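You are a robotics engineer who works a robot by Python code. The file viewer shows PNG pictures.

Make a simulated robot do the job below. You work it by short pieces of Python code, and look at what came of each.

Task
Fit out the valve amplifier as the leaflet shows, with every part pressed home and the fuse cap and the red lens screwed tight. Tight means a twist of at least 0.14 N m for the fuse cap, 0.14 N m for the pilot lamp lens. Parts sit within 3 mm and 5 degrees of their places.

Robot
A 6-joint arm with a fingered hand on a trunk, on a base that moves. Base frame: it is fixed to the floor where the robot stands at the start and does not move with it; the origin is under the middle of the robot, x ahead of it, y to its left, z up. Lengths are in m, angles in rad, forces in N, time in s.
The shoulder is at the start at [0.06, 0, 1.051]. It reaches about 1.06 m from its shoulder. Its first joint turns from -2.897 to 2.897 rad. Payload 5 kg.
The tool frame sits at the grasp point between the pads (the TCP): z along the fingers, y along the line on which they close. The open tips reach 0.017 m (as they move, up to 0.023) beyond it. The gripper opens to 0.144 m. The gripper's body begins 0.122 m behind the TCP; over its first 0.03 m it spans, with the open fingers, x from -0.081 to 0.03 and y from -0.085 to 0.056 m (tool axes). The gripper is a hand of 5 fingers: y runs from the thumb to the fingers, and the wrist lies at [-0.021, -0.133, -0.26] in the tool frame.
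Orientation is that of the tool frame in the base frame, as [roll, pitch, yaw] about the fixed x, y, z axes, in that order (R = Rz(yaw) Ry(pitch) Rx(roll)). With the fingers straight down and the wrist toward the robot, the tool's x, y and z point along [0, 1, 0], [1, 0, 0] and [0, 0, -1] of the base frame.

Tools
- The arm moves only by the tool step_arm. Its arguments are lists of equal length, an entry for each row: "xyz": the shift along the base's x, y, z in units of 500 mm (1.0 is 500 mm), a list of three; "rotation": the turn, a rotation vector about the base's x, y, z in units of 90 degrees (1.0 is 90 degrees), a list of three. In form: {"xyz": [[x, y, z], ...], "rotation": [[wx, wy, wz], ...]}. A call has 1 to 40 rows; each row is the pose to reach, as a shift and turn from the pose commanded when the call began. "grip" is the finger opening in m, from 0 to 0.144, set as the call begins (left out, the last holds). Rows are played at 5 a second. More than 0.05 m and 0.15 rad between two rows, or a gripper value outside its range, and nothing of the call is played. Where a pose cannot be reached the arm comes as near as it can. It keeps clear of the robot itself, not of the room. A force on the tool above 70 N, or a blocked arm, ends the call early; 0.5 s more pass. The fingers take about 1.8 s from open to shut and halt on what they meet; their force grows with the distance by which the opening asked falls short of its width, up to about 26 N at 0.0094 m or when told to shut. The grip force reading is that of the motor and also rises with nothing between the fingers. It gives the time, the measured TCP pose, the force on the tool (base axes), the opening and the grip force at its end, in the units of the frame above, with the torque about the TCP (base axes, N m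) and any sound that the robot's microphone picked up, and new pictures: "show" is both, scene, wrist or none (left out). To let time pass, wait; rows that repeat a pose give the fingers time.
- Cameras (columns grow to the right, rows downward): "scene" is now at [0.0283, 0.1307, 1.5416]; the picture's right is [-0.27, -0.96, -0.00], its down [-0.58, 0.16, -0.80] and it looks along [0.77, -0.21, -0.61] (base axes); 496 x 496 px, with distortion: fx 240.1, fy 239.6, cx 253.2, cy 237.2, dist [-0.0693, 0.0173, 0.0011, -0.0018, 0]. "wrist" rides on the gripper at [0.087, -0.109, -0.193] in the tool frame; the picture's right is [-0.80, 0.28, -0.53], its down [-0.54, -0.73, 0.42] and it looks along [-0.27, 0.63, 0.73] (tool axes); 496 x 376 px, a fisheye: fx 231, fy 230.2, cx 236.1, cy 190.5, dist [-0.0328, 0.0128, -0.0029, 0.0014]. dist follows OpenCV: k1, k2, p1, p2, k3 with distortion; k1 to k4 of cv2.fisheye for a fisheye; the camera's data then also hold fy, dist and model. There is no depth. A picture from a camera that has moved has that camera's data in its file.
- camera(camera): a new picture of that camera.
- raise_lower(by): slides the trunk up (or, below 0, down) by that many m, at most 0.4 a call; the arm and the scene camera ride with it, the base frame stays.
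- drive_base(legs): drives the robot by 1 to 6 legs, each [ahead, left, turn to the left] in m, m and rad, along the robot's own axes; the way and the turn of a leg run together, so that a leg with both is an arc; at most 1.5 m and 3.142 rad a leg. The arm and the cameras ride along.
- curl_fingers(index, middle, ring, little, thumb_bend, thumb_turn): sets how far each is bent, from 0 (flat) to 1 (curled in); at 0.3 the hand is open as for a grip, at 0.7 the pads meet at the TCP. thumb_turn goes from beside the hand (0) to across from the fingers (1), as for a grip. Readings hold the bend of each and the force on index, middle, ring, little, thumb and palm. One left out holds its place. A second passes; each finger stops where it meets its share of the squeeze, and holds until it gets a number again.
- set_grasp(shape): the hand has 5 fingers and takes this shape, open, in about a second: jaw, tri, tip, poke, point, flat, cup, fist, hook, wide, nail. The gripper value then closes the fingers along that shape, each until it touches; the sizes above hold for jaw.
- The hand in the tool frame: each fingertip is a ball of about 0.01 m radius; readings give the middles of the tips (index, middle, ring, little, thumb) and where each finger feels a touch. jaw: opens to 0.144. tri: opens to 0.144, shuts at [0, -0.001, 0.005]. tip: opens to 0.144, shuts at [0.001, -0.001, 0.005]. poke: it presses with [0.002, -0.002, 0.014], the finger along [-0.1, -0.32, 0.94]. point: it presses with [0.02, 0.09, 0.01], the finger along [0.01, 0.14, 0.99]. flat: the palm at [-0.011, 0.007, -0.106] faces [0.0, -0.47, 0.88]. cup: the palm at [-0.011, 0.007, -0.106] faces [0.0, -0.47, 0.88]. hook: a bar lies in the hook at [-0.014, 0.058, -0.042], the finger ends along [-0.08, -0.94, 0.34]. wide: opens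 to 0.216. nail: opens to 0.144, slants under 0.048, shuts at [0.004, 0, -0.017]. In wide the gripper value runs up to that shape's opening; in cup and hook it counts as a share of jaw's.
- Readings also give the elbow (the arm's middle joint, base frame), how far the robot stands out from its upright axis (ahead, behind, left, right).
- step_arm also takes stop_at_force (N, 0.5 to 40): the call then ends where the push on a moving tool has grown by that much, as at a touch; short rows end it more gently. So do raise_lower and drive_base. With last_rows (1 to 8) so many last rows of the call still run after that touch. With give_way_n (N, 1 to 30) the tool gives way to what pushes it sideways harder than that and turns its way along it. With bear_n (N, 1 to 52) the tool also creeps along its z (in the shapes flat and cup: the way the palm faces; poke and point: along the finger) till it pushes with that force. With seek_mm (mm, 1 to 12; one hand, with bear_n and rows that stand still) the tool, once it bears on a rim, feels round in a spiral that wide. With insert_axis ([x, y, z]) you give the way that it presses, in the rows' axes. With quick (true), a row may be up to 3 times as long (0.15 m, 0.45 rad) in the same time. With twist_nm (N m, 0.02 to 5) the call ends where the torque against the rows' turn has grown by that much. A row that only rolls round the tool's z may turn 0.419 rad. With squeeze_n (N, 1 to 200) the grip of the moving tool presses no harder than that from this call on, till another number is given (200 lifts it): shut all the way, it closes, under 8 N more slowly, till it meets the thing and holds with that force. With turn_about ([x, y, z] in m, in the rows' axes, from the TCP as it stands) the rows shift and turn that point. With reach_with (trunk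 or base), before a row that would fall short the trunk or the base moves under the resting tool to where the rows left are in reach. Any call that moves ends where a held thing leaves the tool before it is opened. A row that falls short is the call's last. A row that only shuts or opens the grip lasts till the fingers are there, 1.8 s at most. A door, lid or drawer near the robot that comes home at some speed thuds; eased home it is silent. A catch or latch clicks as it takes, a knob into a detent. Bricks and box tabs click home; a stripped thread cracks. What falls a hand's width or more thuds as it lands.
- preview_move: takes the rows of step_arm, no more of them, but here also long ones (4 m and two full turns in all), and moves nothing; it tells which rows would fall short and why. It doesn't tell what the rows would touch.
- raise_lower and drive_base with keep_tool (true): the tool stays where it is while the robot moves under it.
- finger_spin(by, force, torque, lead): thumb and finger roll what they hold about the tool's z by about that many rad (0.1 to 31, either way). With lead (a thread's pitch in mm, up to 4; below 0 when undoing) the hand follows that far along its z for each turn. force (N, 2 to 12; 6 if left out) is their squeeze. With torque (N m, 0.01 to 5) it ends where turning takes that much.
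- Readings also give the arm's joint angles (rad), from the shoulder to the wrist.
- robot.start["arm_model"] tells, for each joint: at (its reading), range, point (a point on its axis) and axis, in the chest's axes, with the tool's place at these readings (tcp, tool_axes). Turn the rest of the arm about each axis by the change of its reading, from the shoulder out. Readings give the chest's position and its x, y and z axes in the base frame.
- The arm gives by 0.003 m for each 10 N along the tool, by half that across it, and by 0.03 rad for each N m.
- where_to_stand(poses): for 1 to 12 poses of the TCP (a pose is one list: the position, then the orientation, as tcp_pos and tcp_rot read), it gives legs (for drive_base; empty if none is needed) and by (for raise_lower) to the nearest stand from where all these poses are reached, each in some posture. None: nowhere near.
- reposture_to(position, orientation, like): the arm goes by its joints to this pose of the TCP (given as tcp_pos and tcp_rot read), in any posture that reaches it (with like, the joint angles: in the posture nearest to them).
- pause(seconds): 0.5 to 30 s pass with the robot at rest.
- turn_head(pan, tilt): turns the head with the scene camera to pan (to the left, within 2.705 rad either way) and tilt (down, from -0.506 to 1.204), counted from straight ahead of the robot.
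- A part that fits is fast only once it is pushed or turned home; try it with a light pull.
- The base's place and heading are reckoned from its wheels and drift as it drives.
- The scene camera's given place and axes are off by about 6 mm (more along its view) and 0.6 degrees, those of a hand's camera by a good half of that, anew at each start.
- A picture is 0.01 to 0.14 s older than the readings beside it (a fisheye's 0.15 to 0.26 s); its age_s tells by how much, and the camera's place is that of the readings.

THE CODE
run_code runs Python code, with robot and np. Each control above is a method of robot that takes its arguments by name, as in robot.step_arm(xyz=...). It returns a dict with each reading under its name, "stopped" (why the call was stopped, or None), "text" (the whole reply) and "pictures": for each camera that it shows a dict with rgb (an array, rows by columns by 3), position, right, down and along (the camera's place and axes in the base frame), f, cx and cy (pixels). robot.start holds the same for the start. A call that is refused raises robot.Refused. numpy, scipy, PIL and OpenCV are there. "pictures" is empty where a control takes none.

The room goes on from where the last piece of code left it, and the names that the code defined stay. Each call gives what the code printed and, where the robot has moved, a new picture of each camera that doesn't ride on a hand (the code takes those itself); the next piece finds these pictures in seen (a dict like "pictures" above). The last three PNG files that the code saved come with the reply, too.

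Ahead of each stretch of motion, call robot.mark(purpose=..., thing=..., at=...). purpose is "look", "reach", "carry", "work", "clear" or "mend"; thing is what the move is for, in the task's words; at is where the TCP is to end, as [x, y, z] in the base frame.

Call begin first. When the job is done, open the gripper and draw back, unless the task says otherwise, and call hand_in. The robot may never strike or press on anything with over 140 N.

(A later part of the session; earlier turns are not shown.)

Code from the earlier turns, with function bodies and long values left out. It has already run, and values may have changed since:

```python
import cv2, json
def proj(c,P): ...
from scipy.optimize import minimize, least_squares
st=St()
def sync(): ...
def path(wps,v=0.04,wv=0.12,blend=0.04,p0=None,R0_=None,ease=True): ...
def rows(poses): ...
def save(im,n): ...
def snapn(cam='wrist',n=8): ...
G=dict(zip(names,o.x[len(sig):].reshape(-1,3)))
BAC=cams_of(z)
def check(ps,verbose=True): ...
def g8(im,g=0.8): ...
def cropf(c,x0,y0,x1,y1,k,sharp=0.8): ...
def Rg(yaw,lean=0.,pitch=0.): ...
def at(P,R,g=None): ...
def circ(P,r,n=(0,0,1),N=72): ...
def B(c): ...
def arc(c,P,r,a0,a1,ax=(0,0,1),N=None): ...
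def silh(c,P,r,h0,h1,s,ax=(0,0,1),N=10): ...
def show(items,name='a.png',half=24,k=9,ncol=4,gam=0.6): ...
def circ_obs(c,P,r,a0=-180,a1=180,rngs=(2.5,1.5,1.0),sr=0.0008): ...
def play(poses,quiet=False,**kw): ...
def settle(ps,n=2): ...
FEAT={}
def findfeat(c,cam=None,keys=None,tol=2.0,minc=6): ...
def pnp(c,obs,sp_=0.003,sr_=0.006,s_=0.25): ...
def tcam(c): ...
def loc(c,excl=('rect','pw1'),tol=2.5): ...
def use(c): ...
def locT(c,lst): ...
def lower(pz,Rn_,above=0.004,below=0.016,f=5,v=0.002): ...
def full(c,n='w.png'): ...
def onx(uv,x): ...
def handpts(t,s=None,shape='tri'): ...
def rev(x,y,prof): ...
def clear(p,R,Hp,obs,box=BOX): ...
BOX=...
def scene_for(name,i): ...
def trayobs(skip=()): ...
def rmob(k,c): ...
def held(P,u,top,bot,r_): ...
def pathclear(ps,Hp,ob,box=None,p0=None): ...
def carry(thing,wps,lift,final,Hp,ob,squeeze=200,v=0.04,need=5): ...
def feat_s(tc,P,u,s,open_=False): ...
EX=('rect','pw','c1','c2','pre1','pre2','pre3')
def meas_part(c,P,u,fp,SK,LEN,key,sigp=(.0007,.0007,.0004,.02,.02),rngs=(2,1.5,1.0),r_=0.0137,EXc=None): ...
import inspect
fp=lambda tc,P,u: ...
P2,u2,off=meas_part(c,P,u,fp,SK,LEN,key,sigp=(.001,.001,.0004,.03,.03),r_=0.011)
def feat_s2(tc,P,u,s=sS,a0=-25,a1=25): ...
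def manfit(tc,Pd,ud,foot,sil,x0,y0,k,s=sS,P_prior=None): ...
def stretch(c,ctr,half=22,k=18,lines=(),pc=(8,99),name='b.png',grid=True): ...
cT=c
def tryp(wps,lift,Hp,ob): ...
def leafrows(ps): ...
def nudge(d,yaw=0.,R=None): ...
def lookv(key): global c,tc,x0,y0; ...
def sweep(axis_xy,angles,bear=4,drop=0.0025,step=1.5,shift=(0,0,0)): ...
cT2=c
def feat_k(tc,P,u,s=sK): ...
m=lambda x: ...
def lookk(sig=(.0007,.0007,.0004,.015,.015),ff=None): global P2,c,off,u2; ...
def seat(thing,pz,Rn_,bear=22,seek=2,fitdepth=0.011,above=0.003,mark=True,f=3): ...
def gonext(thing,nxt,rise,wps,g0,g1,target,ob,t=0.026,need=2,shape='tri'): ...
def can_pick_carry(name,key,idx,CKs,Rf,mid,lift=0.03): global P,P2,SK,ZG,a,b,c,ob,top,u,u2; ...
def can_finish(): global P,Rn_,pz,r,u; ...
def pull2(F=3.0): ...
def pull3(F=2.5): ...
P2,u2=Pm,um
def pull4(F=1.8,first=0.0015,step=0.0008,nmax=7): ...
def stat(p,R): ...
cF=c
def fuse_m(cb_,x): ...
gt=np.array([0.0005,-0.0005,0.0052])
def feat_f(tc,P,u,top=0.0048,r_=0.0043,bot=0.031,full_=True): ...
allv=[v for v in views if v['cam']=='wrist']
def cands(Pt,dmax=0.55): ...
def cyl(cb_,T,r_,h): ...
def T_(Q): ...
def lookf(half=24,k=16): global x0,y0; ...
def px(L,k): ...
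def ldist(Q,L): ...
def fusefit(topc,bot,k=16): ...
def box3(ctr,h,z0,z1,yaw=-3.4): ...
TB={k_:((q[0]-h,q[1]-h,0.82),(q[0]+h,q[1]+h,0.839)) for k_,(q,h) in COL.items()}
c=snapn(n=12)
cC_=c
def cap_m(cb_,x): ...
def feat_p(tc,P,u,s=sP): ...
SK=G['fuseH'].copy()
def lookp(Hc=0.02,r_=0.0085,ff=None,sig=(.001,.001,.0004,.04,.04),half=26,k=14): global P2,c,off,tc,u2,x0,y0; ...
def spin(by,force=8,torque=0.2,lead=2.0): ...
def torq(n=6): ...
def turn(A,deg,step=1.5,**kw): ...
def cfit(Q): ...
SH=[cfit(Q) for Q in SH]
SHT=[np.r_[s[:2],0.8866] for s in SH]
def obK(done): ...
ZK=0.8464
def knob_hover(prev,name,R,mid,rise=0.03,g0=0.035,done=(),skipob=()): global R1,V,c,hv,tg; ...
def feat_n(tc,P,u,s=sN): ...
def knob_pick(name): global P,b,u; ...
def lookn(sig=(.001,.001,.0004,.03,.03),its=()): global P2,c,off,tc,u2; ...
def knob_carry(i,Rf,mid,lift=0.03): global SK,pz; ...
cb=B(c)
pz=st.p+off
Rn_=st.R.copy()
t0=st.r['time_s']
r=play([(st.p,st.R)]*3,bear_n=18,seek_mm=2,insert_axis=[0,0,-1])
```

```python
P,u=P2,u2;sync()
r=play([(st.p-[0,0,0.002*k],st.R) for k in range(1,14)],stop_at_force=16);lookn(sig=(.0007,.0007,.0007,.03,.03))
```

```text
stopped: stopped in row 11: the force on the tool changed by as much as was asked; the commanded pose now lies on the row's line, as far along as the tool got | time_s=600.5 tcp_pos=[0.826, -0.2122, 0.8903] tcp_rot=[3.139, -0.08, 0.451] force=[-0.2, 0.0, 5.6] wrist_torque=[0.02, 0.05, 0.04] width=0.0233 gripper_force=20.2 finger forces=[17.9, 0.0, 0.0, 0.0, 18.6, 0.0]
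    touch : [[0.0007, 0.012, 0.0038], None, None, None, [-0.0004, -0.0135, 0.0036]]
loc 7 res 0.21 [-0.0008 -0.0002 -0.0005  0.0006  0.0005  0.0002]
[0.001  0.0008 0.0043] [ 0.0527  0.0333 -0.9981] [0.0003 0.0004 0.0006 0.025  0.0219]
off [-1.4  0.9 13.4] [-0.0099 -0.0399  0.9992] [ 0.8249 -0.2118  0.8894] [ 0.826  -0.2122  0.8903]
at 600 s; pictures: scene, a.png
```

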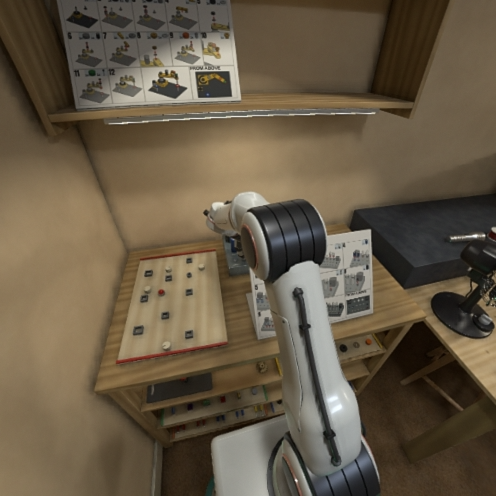

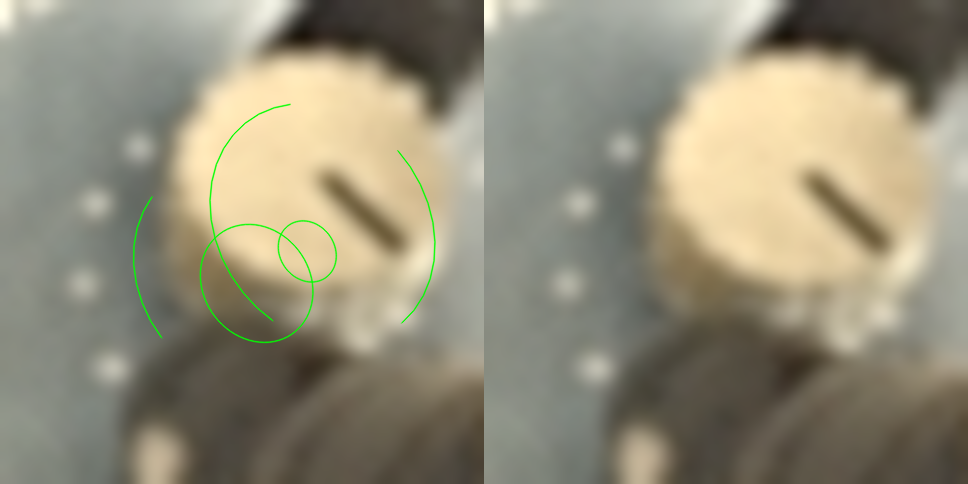

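```python
c=snapn(n=20);loc(c,EX);use(c);tc=tcam(c)
x0,y0,k,im1=stretch(tc,P+[0,0,0.004],half=24,k=18,name='b.png',pc=(2,99.5));print(x0,y0)
uv=proj(tc,P+[0,0,0.008])[0];xa,ya=int(uv[0]-22),int(uv[1]-22)
pts=np.array([[xa+(X-484+.5)/11-.5,ya+(Y+.5)/11-.5] for X,Y in[(657,180),(680,110),(740,62),(800,48),(860,62),(905,100),(935,170),(915,235),(860,280),(790,287),(720,262),(675,220)]])
sols=[]
for a0,b0 in((0.4,0),(0,0.4),(-0.4,0),(0,-0.4),(0.8,-0.5),(0.5,0.5)):
    def res(x):
        u_=np.array([x[3],x[4],-1.]);u_/=np.linalg.norm(u_);return np.r_[ldist(pts,proj(tc,arc(tc,x[:3],0.0118,-200,200,u_))),(x[2]-0.0)/0.01]
    o=least_squares(res,[0.002,0.003,0,a0,b0],x_scale=[.001,.001,.001,.1,.1]);u_=np.array([o.x[3],o.x[4],-1.]);u_/=np.linalg.norm(u_);print(o.x[:3],u_,round(o.cost,2),st.p+st.R@o.x[:3],st.R@u_)
print(SK,st.r['fingertips'])
```

```text
loc 7 res 0.19 [-0.0008 -0.0001 -0.0005  0.0006  0.0005  0.0002]
199 215
[ 0.0079  0.0002 -0.0094] [ 0.4774 -0.077  -0.8753] 0.97 [ 0.8314 -0.2088  0.8994] [0.3318 0.248  0.9102]
[ 0.0079  0.0002 -0.0095] [ 0.4783 -0.0741 -0.8751] 0.97 [ 0.8314 -0.2088  0.8995] [0.3339 0.2458 0.91  ]
[ 0.0079  0.0001 -0.0095] [ 0.4778 -0.0754 -0.8752] 0.97 [ 0.8314 -0.2088  0.8995] [0.3329 0.2468 0.9101]
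[ 0.008   0.0001 -0.0096] [ 0.4828 -0.0758 -0.8724] 0.98 [ 0.8314 -0.2087  0.8996] [0.3374 0.2494 0.9077]
[ 0.0079  0.0001 -0.0095] [ 0.4824 -0.0775 -0.8725] 0.98 [ 0.8314 -0.2088  0.8995] [0.3363 0.2507 0.9078]
[ 0.0079  0.0002 -0.0093] [ 0.4805 -0.0777 -0.8735] 0.98 [ 0.8314 -0.2089  0.8993] [0.3344 0.2501 0.9087]
[ 0.8252 -0.2106  0.8866] [[0.0003, 0.017, 0.0051], [-0.0122, -0.004, -0.0829], [-0.0359, -0.0058, -0.0932], [-0.0536, -0.008, -0.1002], [0.0001, -0.0208, 0.0025]]
at 600 s; pictures: b.png
```

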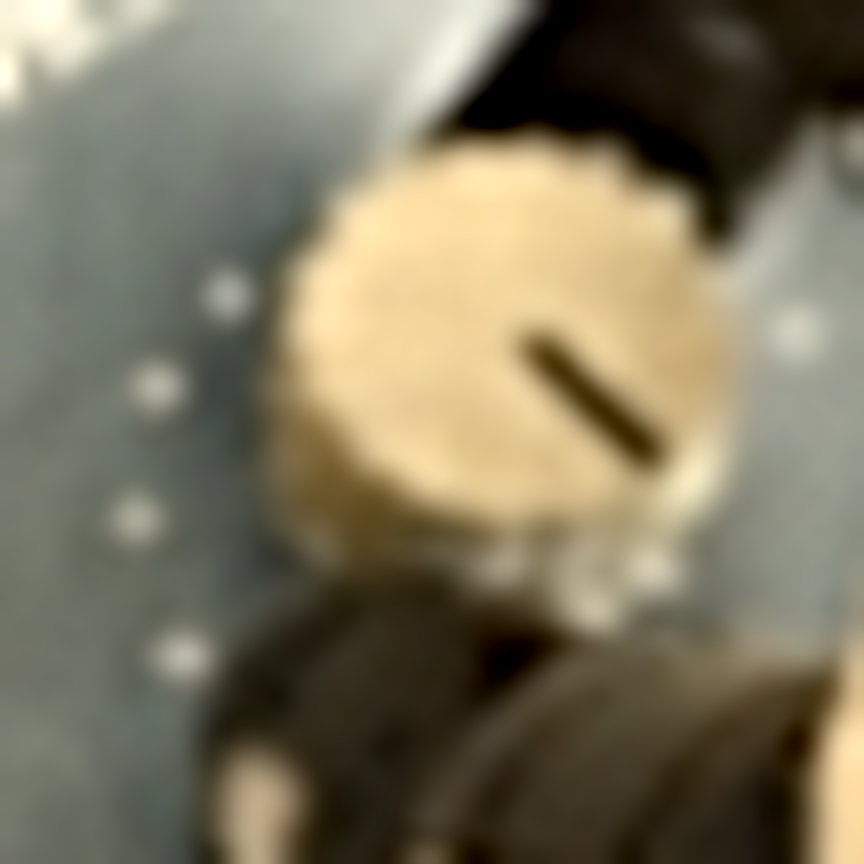

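```python
def rect_view(cb_,ctr,half=0.012,n=120):
    g=np.linspace(-half,half,n);X,Y=np.meshgrid(g,g);Q=np.c_[ctr[0]-Y.ravel(),ctr[1]-X.ravel(),np.full(n*n,ctr[2])]
    uv=proj(cb_,Q).reshape(n,n,2).astype(np.float32);im=cb_.get('f32',cb_['rgb'].astype(np.float32))
    return cv2.remap(im,uv[...,0],uv[...,1],cv2.INTER_LANCZOS4)
tiles=[]
for k_,vs_ in(('knA',[cT]),('knB',[cT,cT2]),('knC',[cT2]),('knD',[cF,cC_]),('knE',[cF])):
    v=vs_[-1];im=rect_view(B(v),np.r_[G[k_][:2],ZK],0.016,160);g_=im.mean(2);n=160
    ang=np.arange(0,360,1.);rr=np.linspace(0.003,0.009,10)/0.016*80
    pr=[np.mean([g_[int(round(80-r_*np.cos(np.radians(a_)))),int(round(80-r_*np.sin(np.radians(a_))))] for r_ in rr]) for a_ in ang];print(k_,ang[np.argmin(cv2.GaussianBlur(np.tile(pr,3)[None],(0,0),3)[0][360:720])]);tiles.append(cv2.resize(g8(im,1.0),(300,300)))
rows_=[np.hstack(tiles)]
names_=[n for n in list(globals()) if isinstance(globals()[n],dict) and globals()[n].get('cam')=='wrist' and id(globals()[n]) in BAC and n not in('v','c','a','b','cb','cb_','tc')]
vv={id(v):v for v in allv+[globals()[n] for n in names_]}.values()
allv_=allv;allv=list(vv);cs=cands(SHT[2],0.36);allv=allv_;print([(round(d,2),(B(v)['position']-SHT[2]).round(2)) for d,v in cs])
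for d,v in cs[:4]:
    tiles=[]
    for i in range(5):
        im=rect_view(B(v),SHT[i],0.008,300);im=im+1.2*(im-cv2.GaussianBlur(im,(0,0),22));im=np.clip((im-90)/165*255,0,255).astype(np.uint8).copy();cv2.circle(im,(150,150),56,(0,255,0),1);tiles.append(im)
    rows_.append(np.hstack(tiles))
save(np.vstack(rows_),'a.png')
```

```text
knA 107.0
knB 170.0
knC 257.0
knD 85.0
knE 300.0
[(np.float64(0.27), array([-0.09,  0.01,  0.25])), (np.float64(0.28), array([0.06, 0.03, 0.27])), (np.float64(0.3), array([0.07, 0.09, 0.28])), (np.float64(0.32), array([0.08, 0.18, 0.26]))]
at 600 s; pictures: a.png
```

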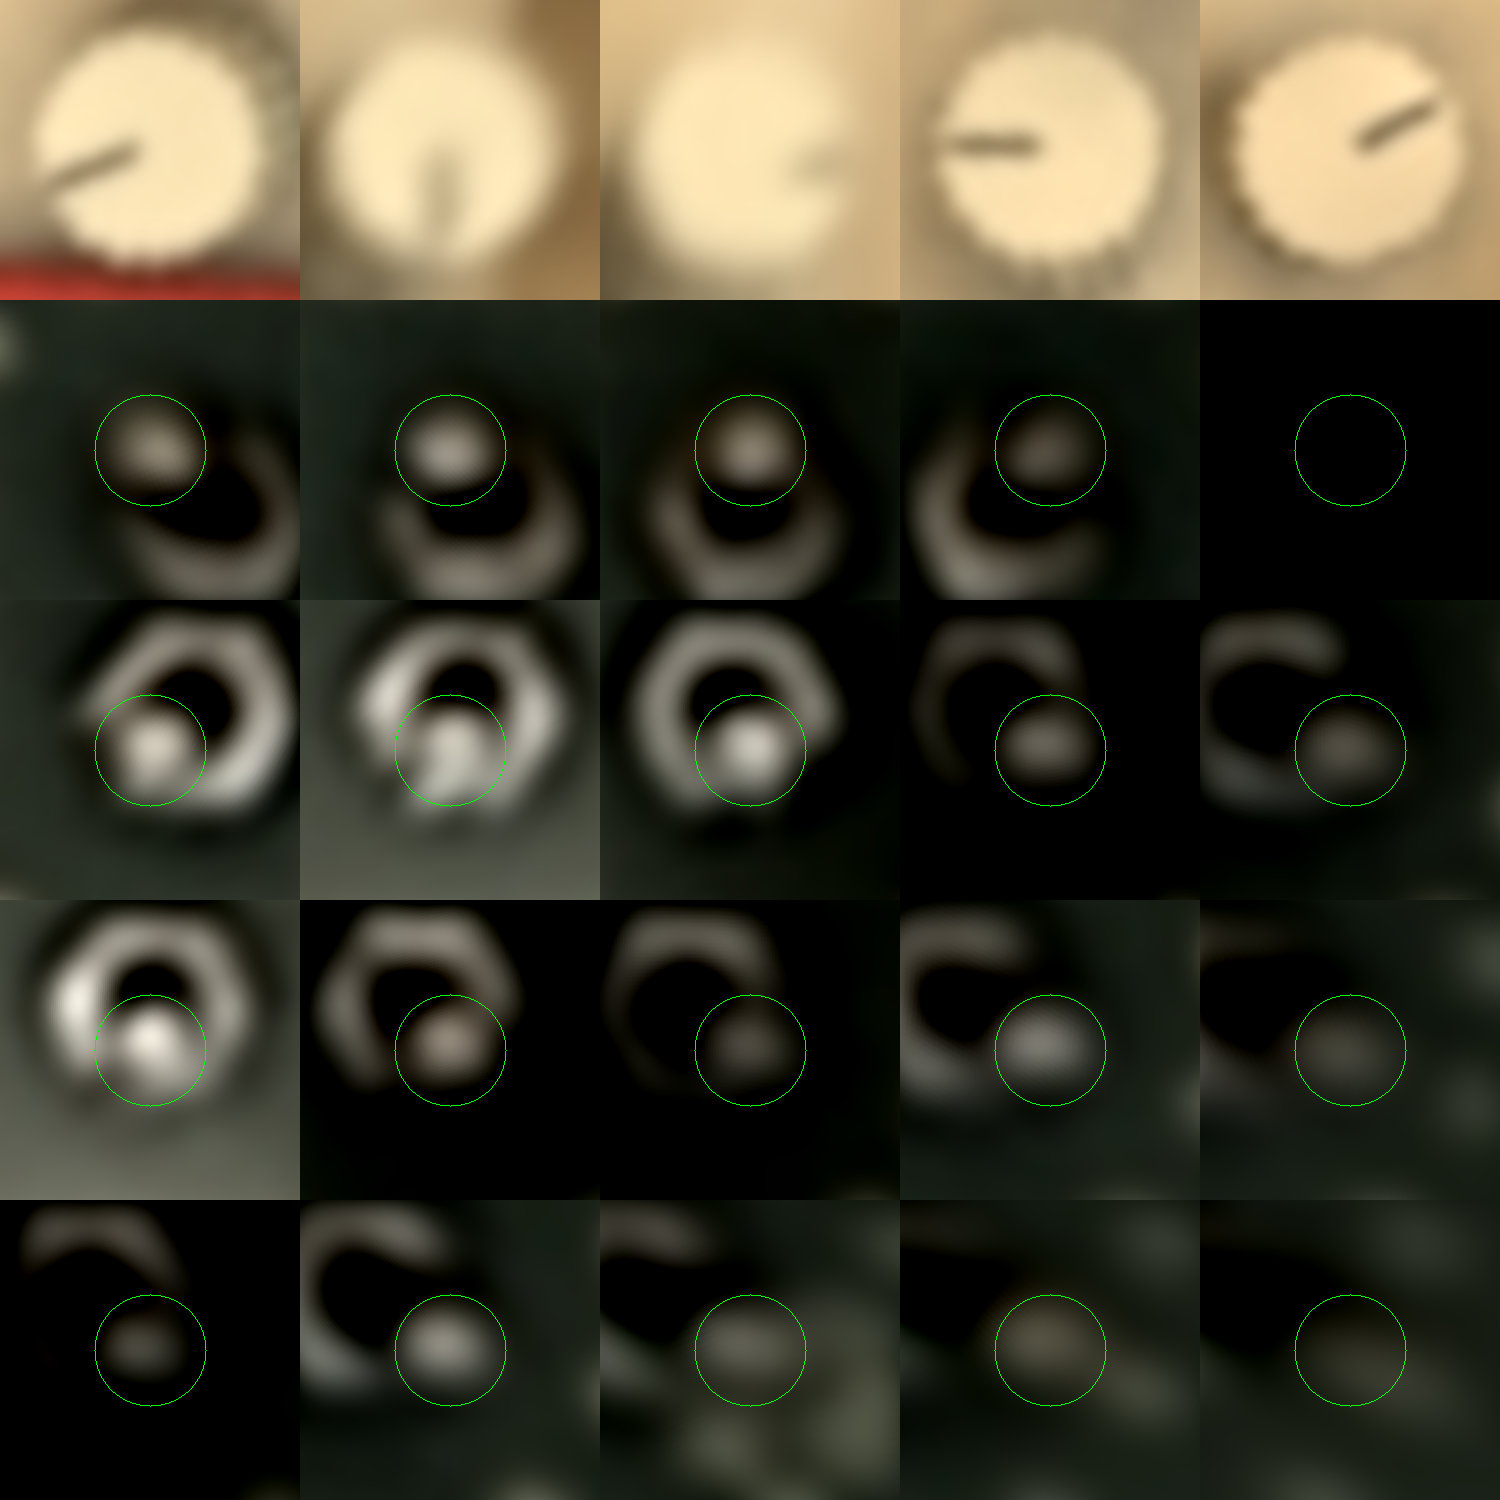

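```python
for i in range(5):
  for nm,done in(('LR',range(i)),('RL',range(i+1,5))):
    o=obK(list(done));o.pop(f's{i}');res_=[]
    for ln in(0,3,6):
      for pt in(0,3):
        for y_ in range(-72,-45,3):
            tg=at(np.r_[SH[i][:2],0.8865],Rg(y_,ln,pt));d,k_=clear(*tg,handpts(0.0195,0.025),o);d2=clear(*tg,handpts(0.016,0.0215),o)[0];res_.append((round(float(d)*1e3,1),round(float(d2)*1e3,1),y_,ln,pt,k_))
    res_.sort(reverse=True)
    print(i,nm,[a_+(stat(*at(np.r_[SH[i][:2],0.8865],Rg(a_[2],a_[3],a_[4])))[0],) for a_ in [next(q for q in res_ if q[3]==ln) for ln in(0,3,6)]])
```

```text
0 LR [(4.4, 5.3, -60, 0, 3, 's1', 53), (4.6, 5.5, -57, 3, 3, 's1', 39), (5.0, 5.6, -54, 6, 3, 's1', 20)]
0 RL [(-2.7, -1.8, -51, 0, 3, 's1', 38), (-2.0, -1.4, -48, 3, 3, 's1', 20), (-2.6, -2.3, -48, 6, 3, 's1', 9)]
1 LR [(3.8, 4.9, -60, 0, 3, 'pre1', 35), (4.5, 5.4, -57, 3, 3, 'pre1', 22), (4.9, 5.5, -54, 6, 3, 's2', 9)]
1 RL [(-2.1, -0.8, -48, 0, 3, 'pre1', 19), (-2.1, -1.4, -48, 3, 3, 's2', 11), (-2.7, -2.3, -48, 6, 3, 's2', 3)]
2 LR [(3.6, 5.0, -60, 0, 3, 'pre2', 33), (4.4, 5.5, -57, 3, 3, 'pre2', 22), (5.0, 5.7, -54, 6, 3, 'pre2', 9)]
2 RL [(-1.3, -0.6, -48, 0, 3, 's3', 19), (-1.9, -1.3, -48, 3, 3, 's3', 11), (-2.5, -2.2, -48, 6, 3, 's3', 3)]
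3 LR [(5.5, 8.2, -48, 0, 3, 'pre3', 19), (6.1, 8.6, -48, 3, 3, 'pre3', 11), (6.6, 8.0, -48, 6, 3, 'pre3', 3)]
3 RL [(-1.3, -0.7, -48, 0, 3, 's4', 19), (-2.0, -1.4, -48, 3, 3, 's4', 11), (-2.6, -2.3, -48, 6, 3, 's4', 3)]
4 LR [(9.1, 9.6, -51, 0, 3, 's3', 23), (10.2, 10.4, -48, 3, 3, 'pre3', 11), (10.4, 12.0, -48, 6, 3, 'fcap', 3)]
4 RL [(14.2, 15.3, -60, 0, 3, 's3', 33), (14.6, 16.0, -57, 3, 3, 'fcap', 22), (14.1, 15.1, -57, 6, 3, 'pilot', 12)]
at 600 s; pictures: none, as the robot has not moved
```

```python
Tt=np.array([0.0079,0.0002,-0.0094]);ut=np.array([0.478,-0.077,-0.875]);ut/=np.linalg.norm(ut)
Rd=Rg(-62,25,-2);print('knob up',Rd@ut)
spot=np.array([0.775,-0.03]);Hh=handpts(0.02,0.022,'tip')
pd=np.r_[spot,0]-Rd@(Tt-0.008*ut)*[1,1,0];pd[2]=0.8325-((Hh[:,:3]@Rd.T)[:,2]-Hh[:,3]).min();print(pd,'knob bottom',pd+Rd@(Tt-0.0166*ut),clear(pd,Rd,Hh,trayobs(),TB))
ps=[(st.p+[0,0,0.004],st.R),(st.p+[0,0,0.012],st.R)]
ps+=settle(path([(st.p+[0,0,0.035],st.R),(np.array([0.80,-0.12,0.93]),Rg(-63,12,0)),(pd+[0,0,0.04],Rd),(pd+[0,0,0.002],Rd)],p0=ps[-1][0],R0_=st.R,v=0.03,blend=0.015),2)
o=obK([]);o.pop('s0');o.update(trayobs());print(pathclear(ps,Hh,o));assert check(ps)
robot.mark(purpose='mend',thing='knob',at=list(map(float,pd)))
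r=play(ps);c=snapn(n=12);use(c);tc=tcam(c);full(c)
stretch(tc,np.array([0,0,0.005]),half=26,k=14,lines=[arc(tc,Tt,0.0118,-180,180,ut),arc(tc,Tt-0.0166*ut,0.0118,-90,90,ut)],pc=(2,99.5))[:3]
```

```text
knob up [0.0334 0.0703 0.997 ]
[ 0.7722 -0.0305  0.8467] knob bottom [ 0.7747 -0.0306  0.842 ] (np.float64(0.02378790608120596), 'sB')
(np.float64(15.4), 's1', 0)
n=15 leaf 0.049 wall 0.170 shelf 0.164 ikerr 0.0000 dqmax 0.18 qend [-0.39  0.41  0.    2.   -1.4   0.71  2.43] ['every row is in reach']
stopped: None | time_s=603.6 tcp_pos=[0.7729, -0.0287, 0.8464] tcp_rot=[-3.102, -0.429, 0.491] force=[0.0, 0.6, -0.4] mean force=[-0.17, -0.11, -0.13] wrist_torque=[0.05, -0.02, 0.05] width=0.0232 gripper_force=20.1 finger forces=[17.3, 0.0, 0.0, 0.1, 17.3, 0.0]
    touch : [[0.0009, 0.0126, 0.0043], None, None, None, [0.0016, -0.0116, 0.0043]]
at 604 s; pictures: scene, w.png, b.png
```

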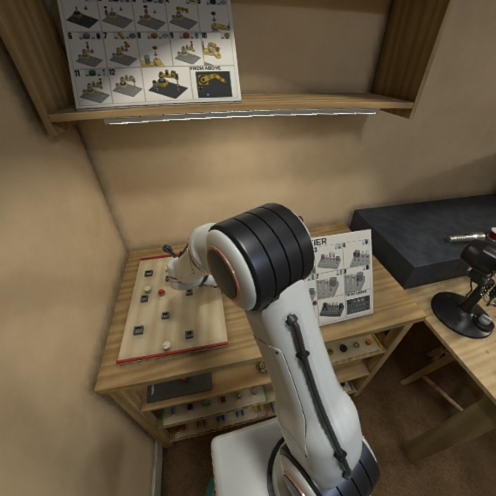

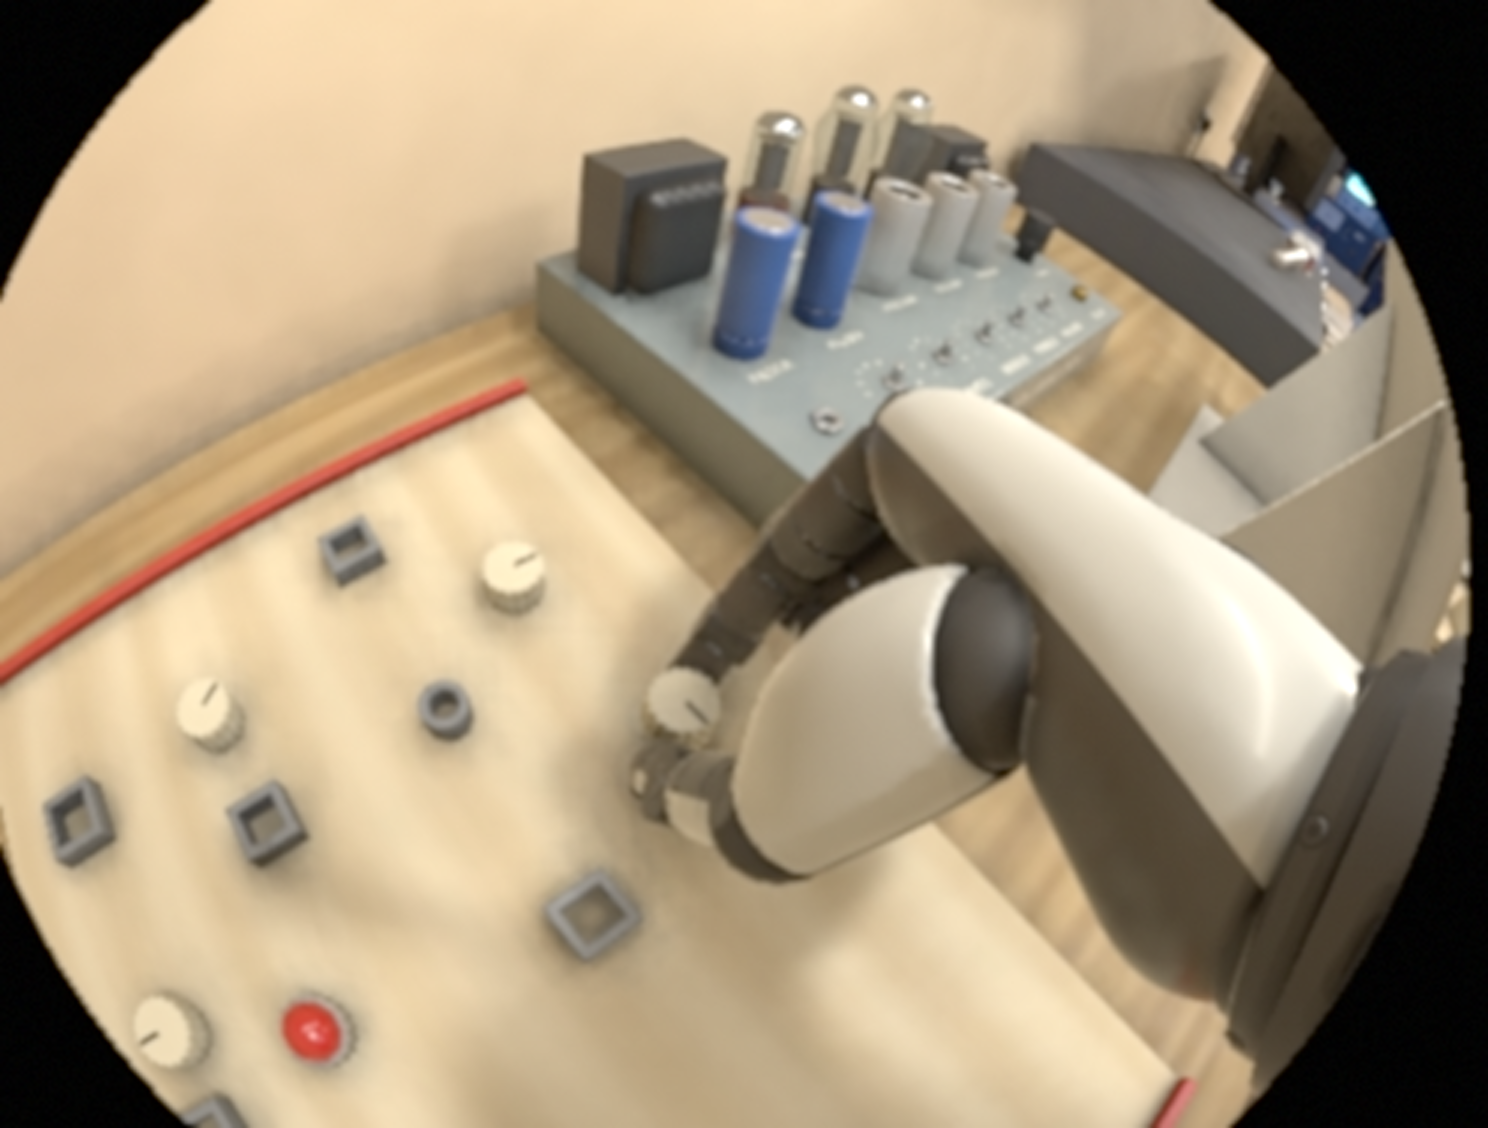

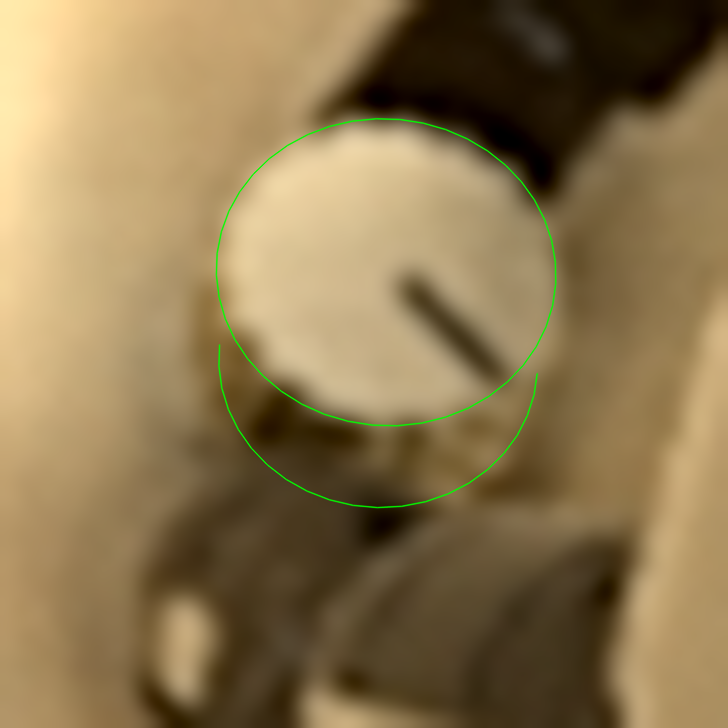

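```python
r=play([(st.p-[0,0,0.001],st.R)]*2,quiet=True)
r=play([(st.p,st.R)]*2,grip=0.03);print(r.get('heard'))
R1=Rg(-59,2,2);V=np.array([0.7747,-0.030,ZK]);hv=at([V[0],V[1],0.875],R1)
r=play(settle(path([(st.p+[-0.002,-0.001,0.022],st.R),hv],v=0.02,wv=0.12,blend=0.008),1),quiet=True)
print(clear(st.p,st.R,handpts(0.082,0.083),{**obK([]),**trayobs()},{**BOX,**TB,'amp':((0.78,-0.51,0.82),(1.0,-0.12,0.875))}))
r=robot.set_grasp(shape='tri');st.r=r
c=snapn(n=10);use(c);full(c)
uv,rr,it=circ_obs(c,V,0.0118,rngs=(5,3,1.5,1));print(it[1],rr);show([it],half=30,k=9)
```

```text
stopped: None | time_s=605.4 tcp_pos=[0.7692, -0.0297, 0.8474] tcp_rot=[-3.104, -0.428, 0.493] force=[0.4, 0.2, 2.0] mean force=[-0.23, 0.2, 0.54] wrist_torque=[-0.04, 0.0, 0.01] width=0.0278 gripper_force=0.0 finger forces=[1.0, 0.0, 0.0, 0.0, 0.2, 0.0]
    touch : [[-0.0057, 0.0189, 0.013], None, None, None, None]
None
(np.float64(-0.0006749072565451399), 'amp')
[ 0.7754 -0.0272  0.8464] 0.009080035286472558
at 609 s; pictures: scene, w.png, a.png
```

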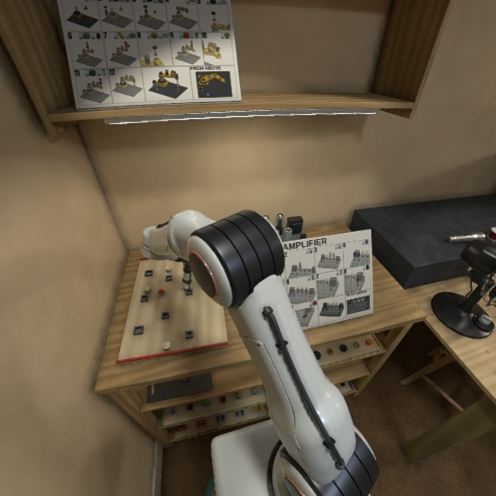

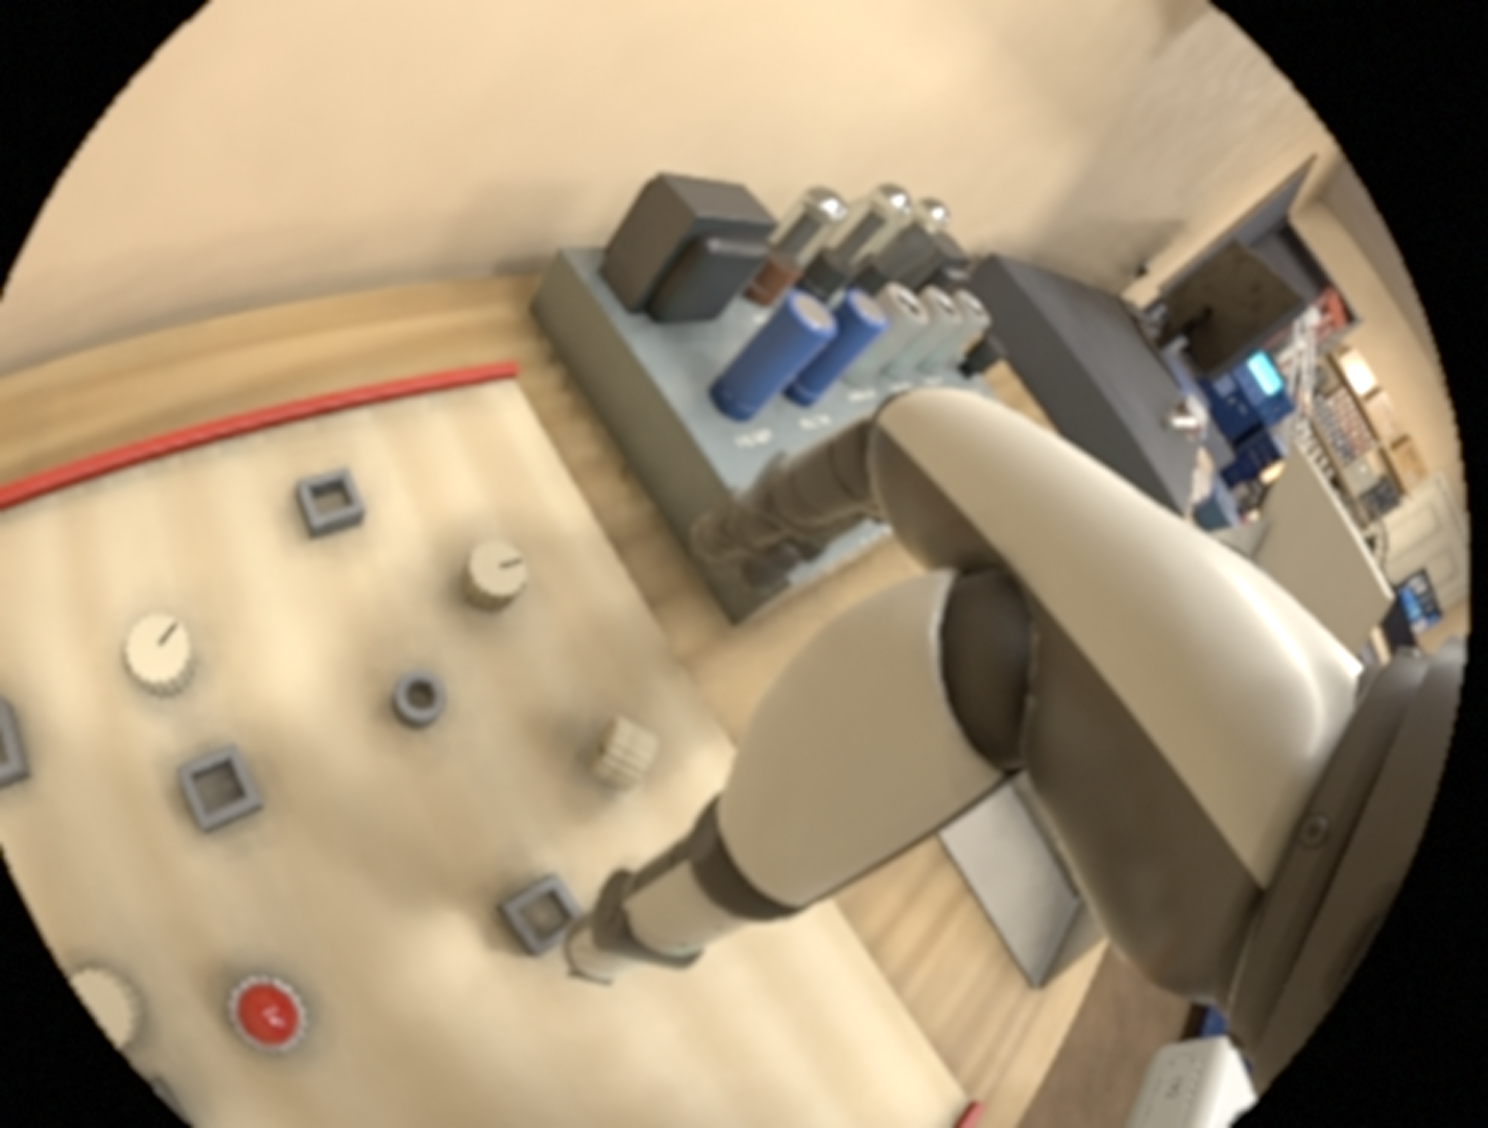

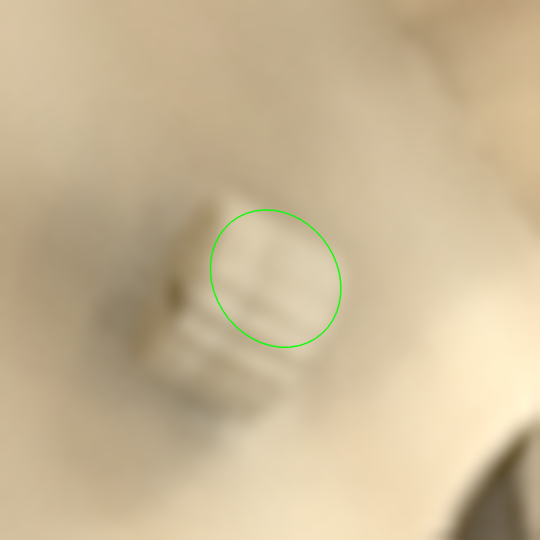

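```python
print(st.r['force'],st.r['finger forces'],st.r['touch'] if 'touch' in st.r else None)
c=snapn(n=24);cb=locT(c,[('knC',0.0118),('knE',0.0118)]);use(c)
x0,y0,k,im1=stretch(cb,np.array([0.7754,-0.0272,0.84]),half=20,k=20,pc=(1,99.7));print(x0,y0,cb['position'])
s=snapn('scene',16);print(proj(s,np.array([0.7754,-0.0272,0.84])));save(g8(cropf(s,185,255,235,305,14,1.0),1.0),'c.png')
```

```text
[0.5, -0.4, -0.5] [0.0, 0.0, 0.0, 0.0, 0.0, 0.1] None
locT [0.11 0.1 ] [-0.0001 -0.0004  0.0002 -0.0001 -0.0001 -0.0008]
188 228 [0.7812 0.1058 1.073 ]
[[205.7577 282.7211]]
at 616 s; pictures: b.png, c.png
```

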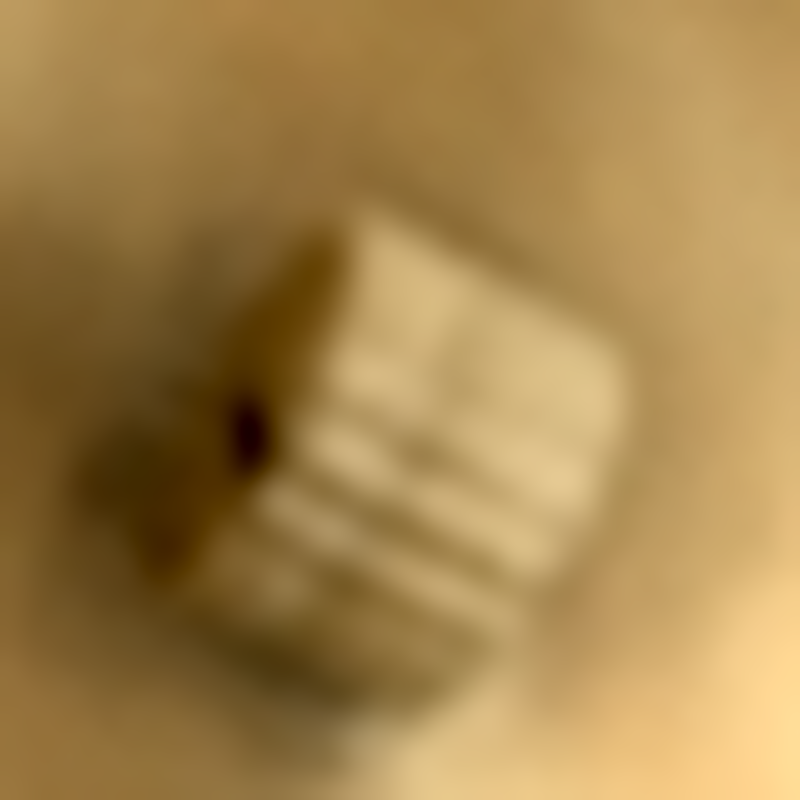

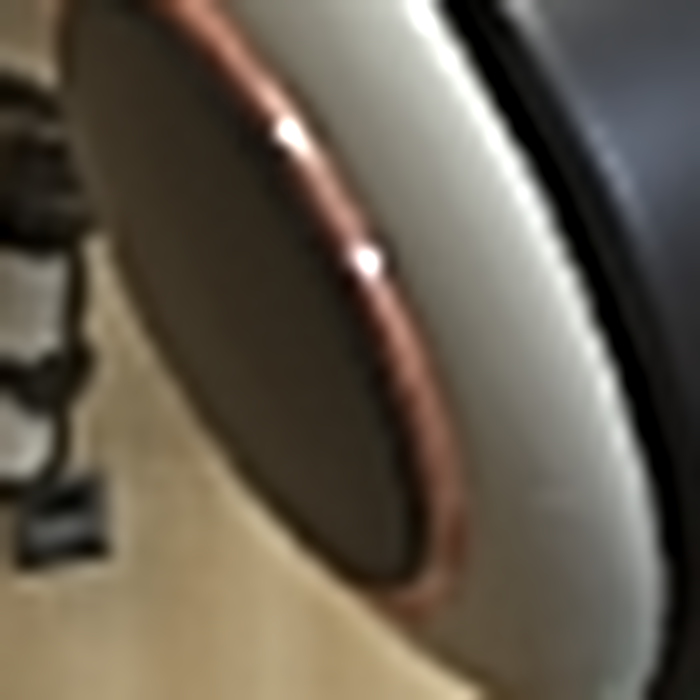

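```python
def lying(x,N=40):
    C=np.array([x[0],x[1],0.8418]);a_=np.array([np.cos(x[2]),np.sin(x[2]),0]);return C,a_
def res(x):
    C,a_=lying(x);h=x[3]/2
    return np.r_[ldist(px([(352,235),(330,340),(290,440),(245,510)],20),proj(cb,arc(cb,C+h*a_,0.0118,-110,110,a_))),
      ldist(px([(628,390),(590,520),(530,610),(470,680)],20),proj(cb,arc(cb,C-h*a_,0.0118,-110,110,a_))),
      min([ldist(px([(400,208),(590,325)],20),proj(cb,silh(cb,C,0.0118,-2*h,2*h,s__,a_))) for s__ in(-1,1)],key=lambda q:np.abs(q).sum()),
      min([ldist(px([(200,620),(340,700)],20),proj(cb,silh(cb,C,0.0118,-2*h,2*h,s__,a_))) for s__ in(-1,1)],key=lambda q:np.abs(q).sum())*0.5,(x[3]-0.0166)/0.002]
o=least_squares(res,[0.776,-0.027,0.4,0.0166],x_scale=[.001,.001,.05,.001]);print(o.x,np.degrees(o.x[2]),o.fun.round(1))
CL,AL=lying(o.x);hL=o.x[3]/2;Ft=CL+hL*AL
stretch(cb,np.array([0.7754,-0.0272,0.84]),half=20,k=20,pc=(1,99.7),lines=[arc(cb,Ft,0.0118,-180,180,AL),arc(cb,CL-hL*AL,0.0118,-90,90,AL),arc(cb,Ft,0.003,-180,180,AL),np.array([Ft,Ft+[0,0,0.0105]])])
yawL=np.degrees(o.x[2])-90
for ln in(-50,-40,-30,-20,30,35,40):
    R_=Rg(yawL,ln,0);tg=at(Ft-0.005*AL+[0,0,0.001],R_,gt);Hh=handpts(0.028,0.03,'tip');print(ln,stat(*tg),round(float(((Hh[:,:3]@R_.T)[:,2]-Hh[:,3]).min()+tg[0][2]),4),clear(*tg,Hh,trayobs(),TB),robot.preview_move(**rows([tg]))['text'].split('\n')[0])
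```

```text
[ 0.7755 -0.0235  0.5742  0.0172] 32.89729054665649 [ 0.4  0.2 -0.2 -0.2 -0.3 -0.2  0.2  0.1 -0.9 -0.1  0.8  1.   0.3]
-50 (157, 52, np.float64(26.2), array([-2.13,  2.85, -0.33])) 0.8321 (np.float64(0.0084529995665307), 'sB') would fall short: row 1 (row 1: the arm is stretched; short by 0.005 m and 0.14 rad; no clear posture reaches the last pose from here; it does with the base 0.1 m ahead and 0.0 to the left; it does with the tool turned by [0.279, -0.436, 0.0] rad about the base axes; with reach_with the robot looks for a place from which the rows are in reach)
-40 (160, 72, np.float64(0.0), array([-1.68,  2.42,  0.25])) 0.8322 (np.float64(0.009261129755472466), 'sB') every row is in reach
-30 (173, 96, np.float64(0.0), array([-1.36,  1.99,  0.74])) 0.8324 (np.float64(0.01004907764046609), 'sB') every row is in reach
-20 (178, 121, np.float64(0.0), array([-1.21,  1.69,  1.04])) 0.8325 (np.float64(0.010796202388002427), 'sB') every row is in reach
30 (99, 223, np.float64(0.0), array([-1.67,  0.63,  2.72])) 0.8331 (np.float64(0.012725906481251315), 'sB') every row is in reach
35 (91, 224, np.float64(0.0), array([-1.9 ,  0.62,  3.  ])) 0.833 (np.float64(0.01281085466069811), 'sB') every row is in reach
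40 (83, 224, np.float64(80.2), array([-2.14,  0.65,  3.  ])) 0.8329 (np.float64(0.012864542685840138), 'sB') would fall short: row 1 (row 1: joint 6 at its end (1 is at the shoulder); short by 0.004 m and 0.07 rad; another posture of the arm reaches the last pose; with reach_with the robot looks for a place from which the rows are in reach)
at 620 s; pictures: scene, b.png
```

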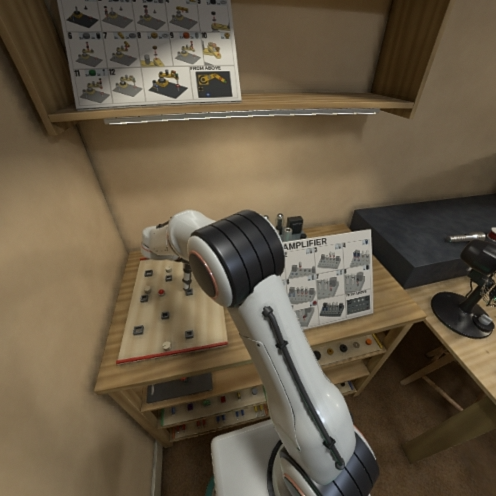

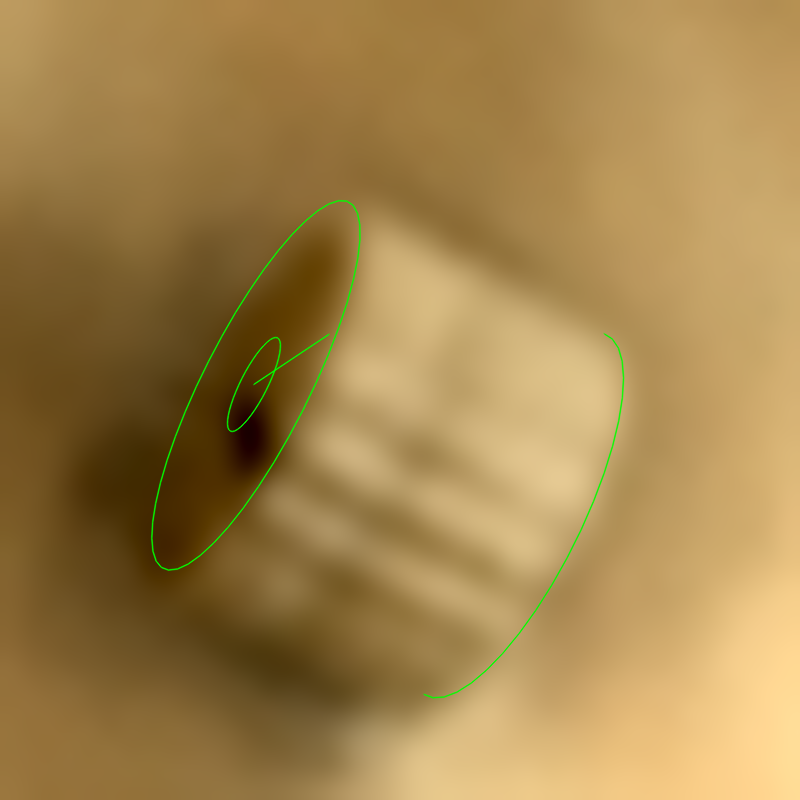

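```python
c2_=snapn(n=8);print('picture change',np.abs(c2_['f32'][235:262,192:222]-c['f32'][235:262,192:222]).mean())
Ra_=Rg(yawL,-35,0);Pk=Ft-0.0055*AL+[0,0,0.0008];tg=at(Pk,Ra_,gt)
robot.mark(purpose='mend',thing='knob',at=list(map(float,tg[0])))
r=robot.set_grasp(shape='tip');st.r=r
ps=settle(path([(tg[0]+[0,0,0.03],Ra_)],v=0.02,wv=0.12),2);assert check(ps)
r=play(ps,grip=0.038)
c=snapn(n=16);cb=locT(c,[('knC',0.0118),('knE',0.0118)]);use(c);full(c)
x0,y0,k,_=stretch(cb,CL,half=22,k=18,pc=(1,99.7),lines=[arc(cb,Ft,0.0118,-180,180,AL),arc(cb,CL-hL*AL,0.0118,-90,90,AL)])
```

```text
picture change 0.59194094
n=10 leaf 0.129 wall 0.084 shelf 0.196 ikerr 0.0000 dqmax 0.21 qend [-0.46  1.12  0.    0.71 -1.52  2.22  0.48] ['every row is in reach']
stopped: None | time_s=625.7 tcp_pos=[0.7805, -0.0227, 0.8766] tcp_rot=[-3.136, 0.612, 0.574] force=[0.2, -0.1, -0.7] mean force=[0.04, 0.17, -0.07] wrist_torque=[0.01, -0.02, 0.0] width=0.0392 gripper_force=0.0 finger forces=[0.0, 0.0, 0.0, 0.0, 0.0, 0.1]
locT [0.03 0.03] [-0.0007  0.0003 -0.0004  0.0004  0.0003 -0.0001]
at 626 s; pictures: scene, w.png, b.png
```

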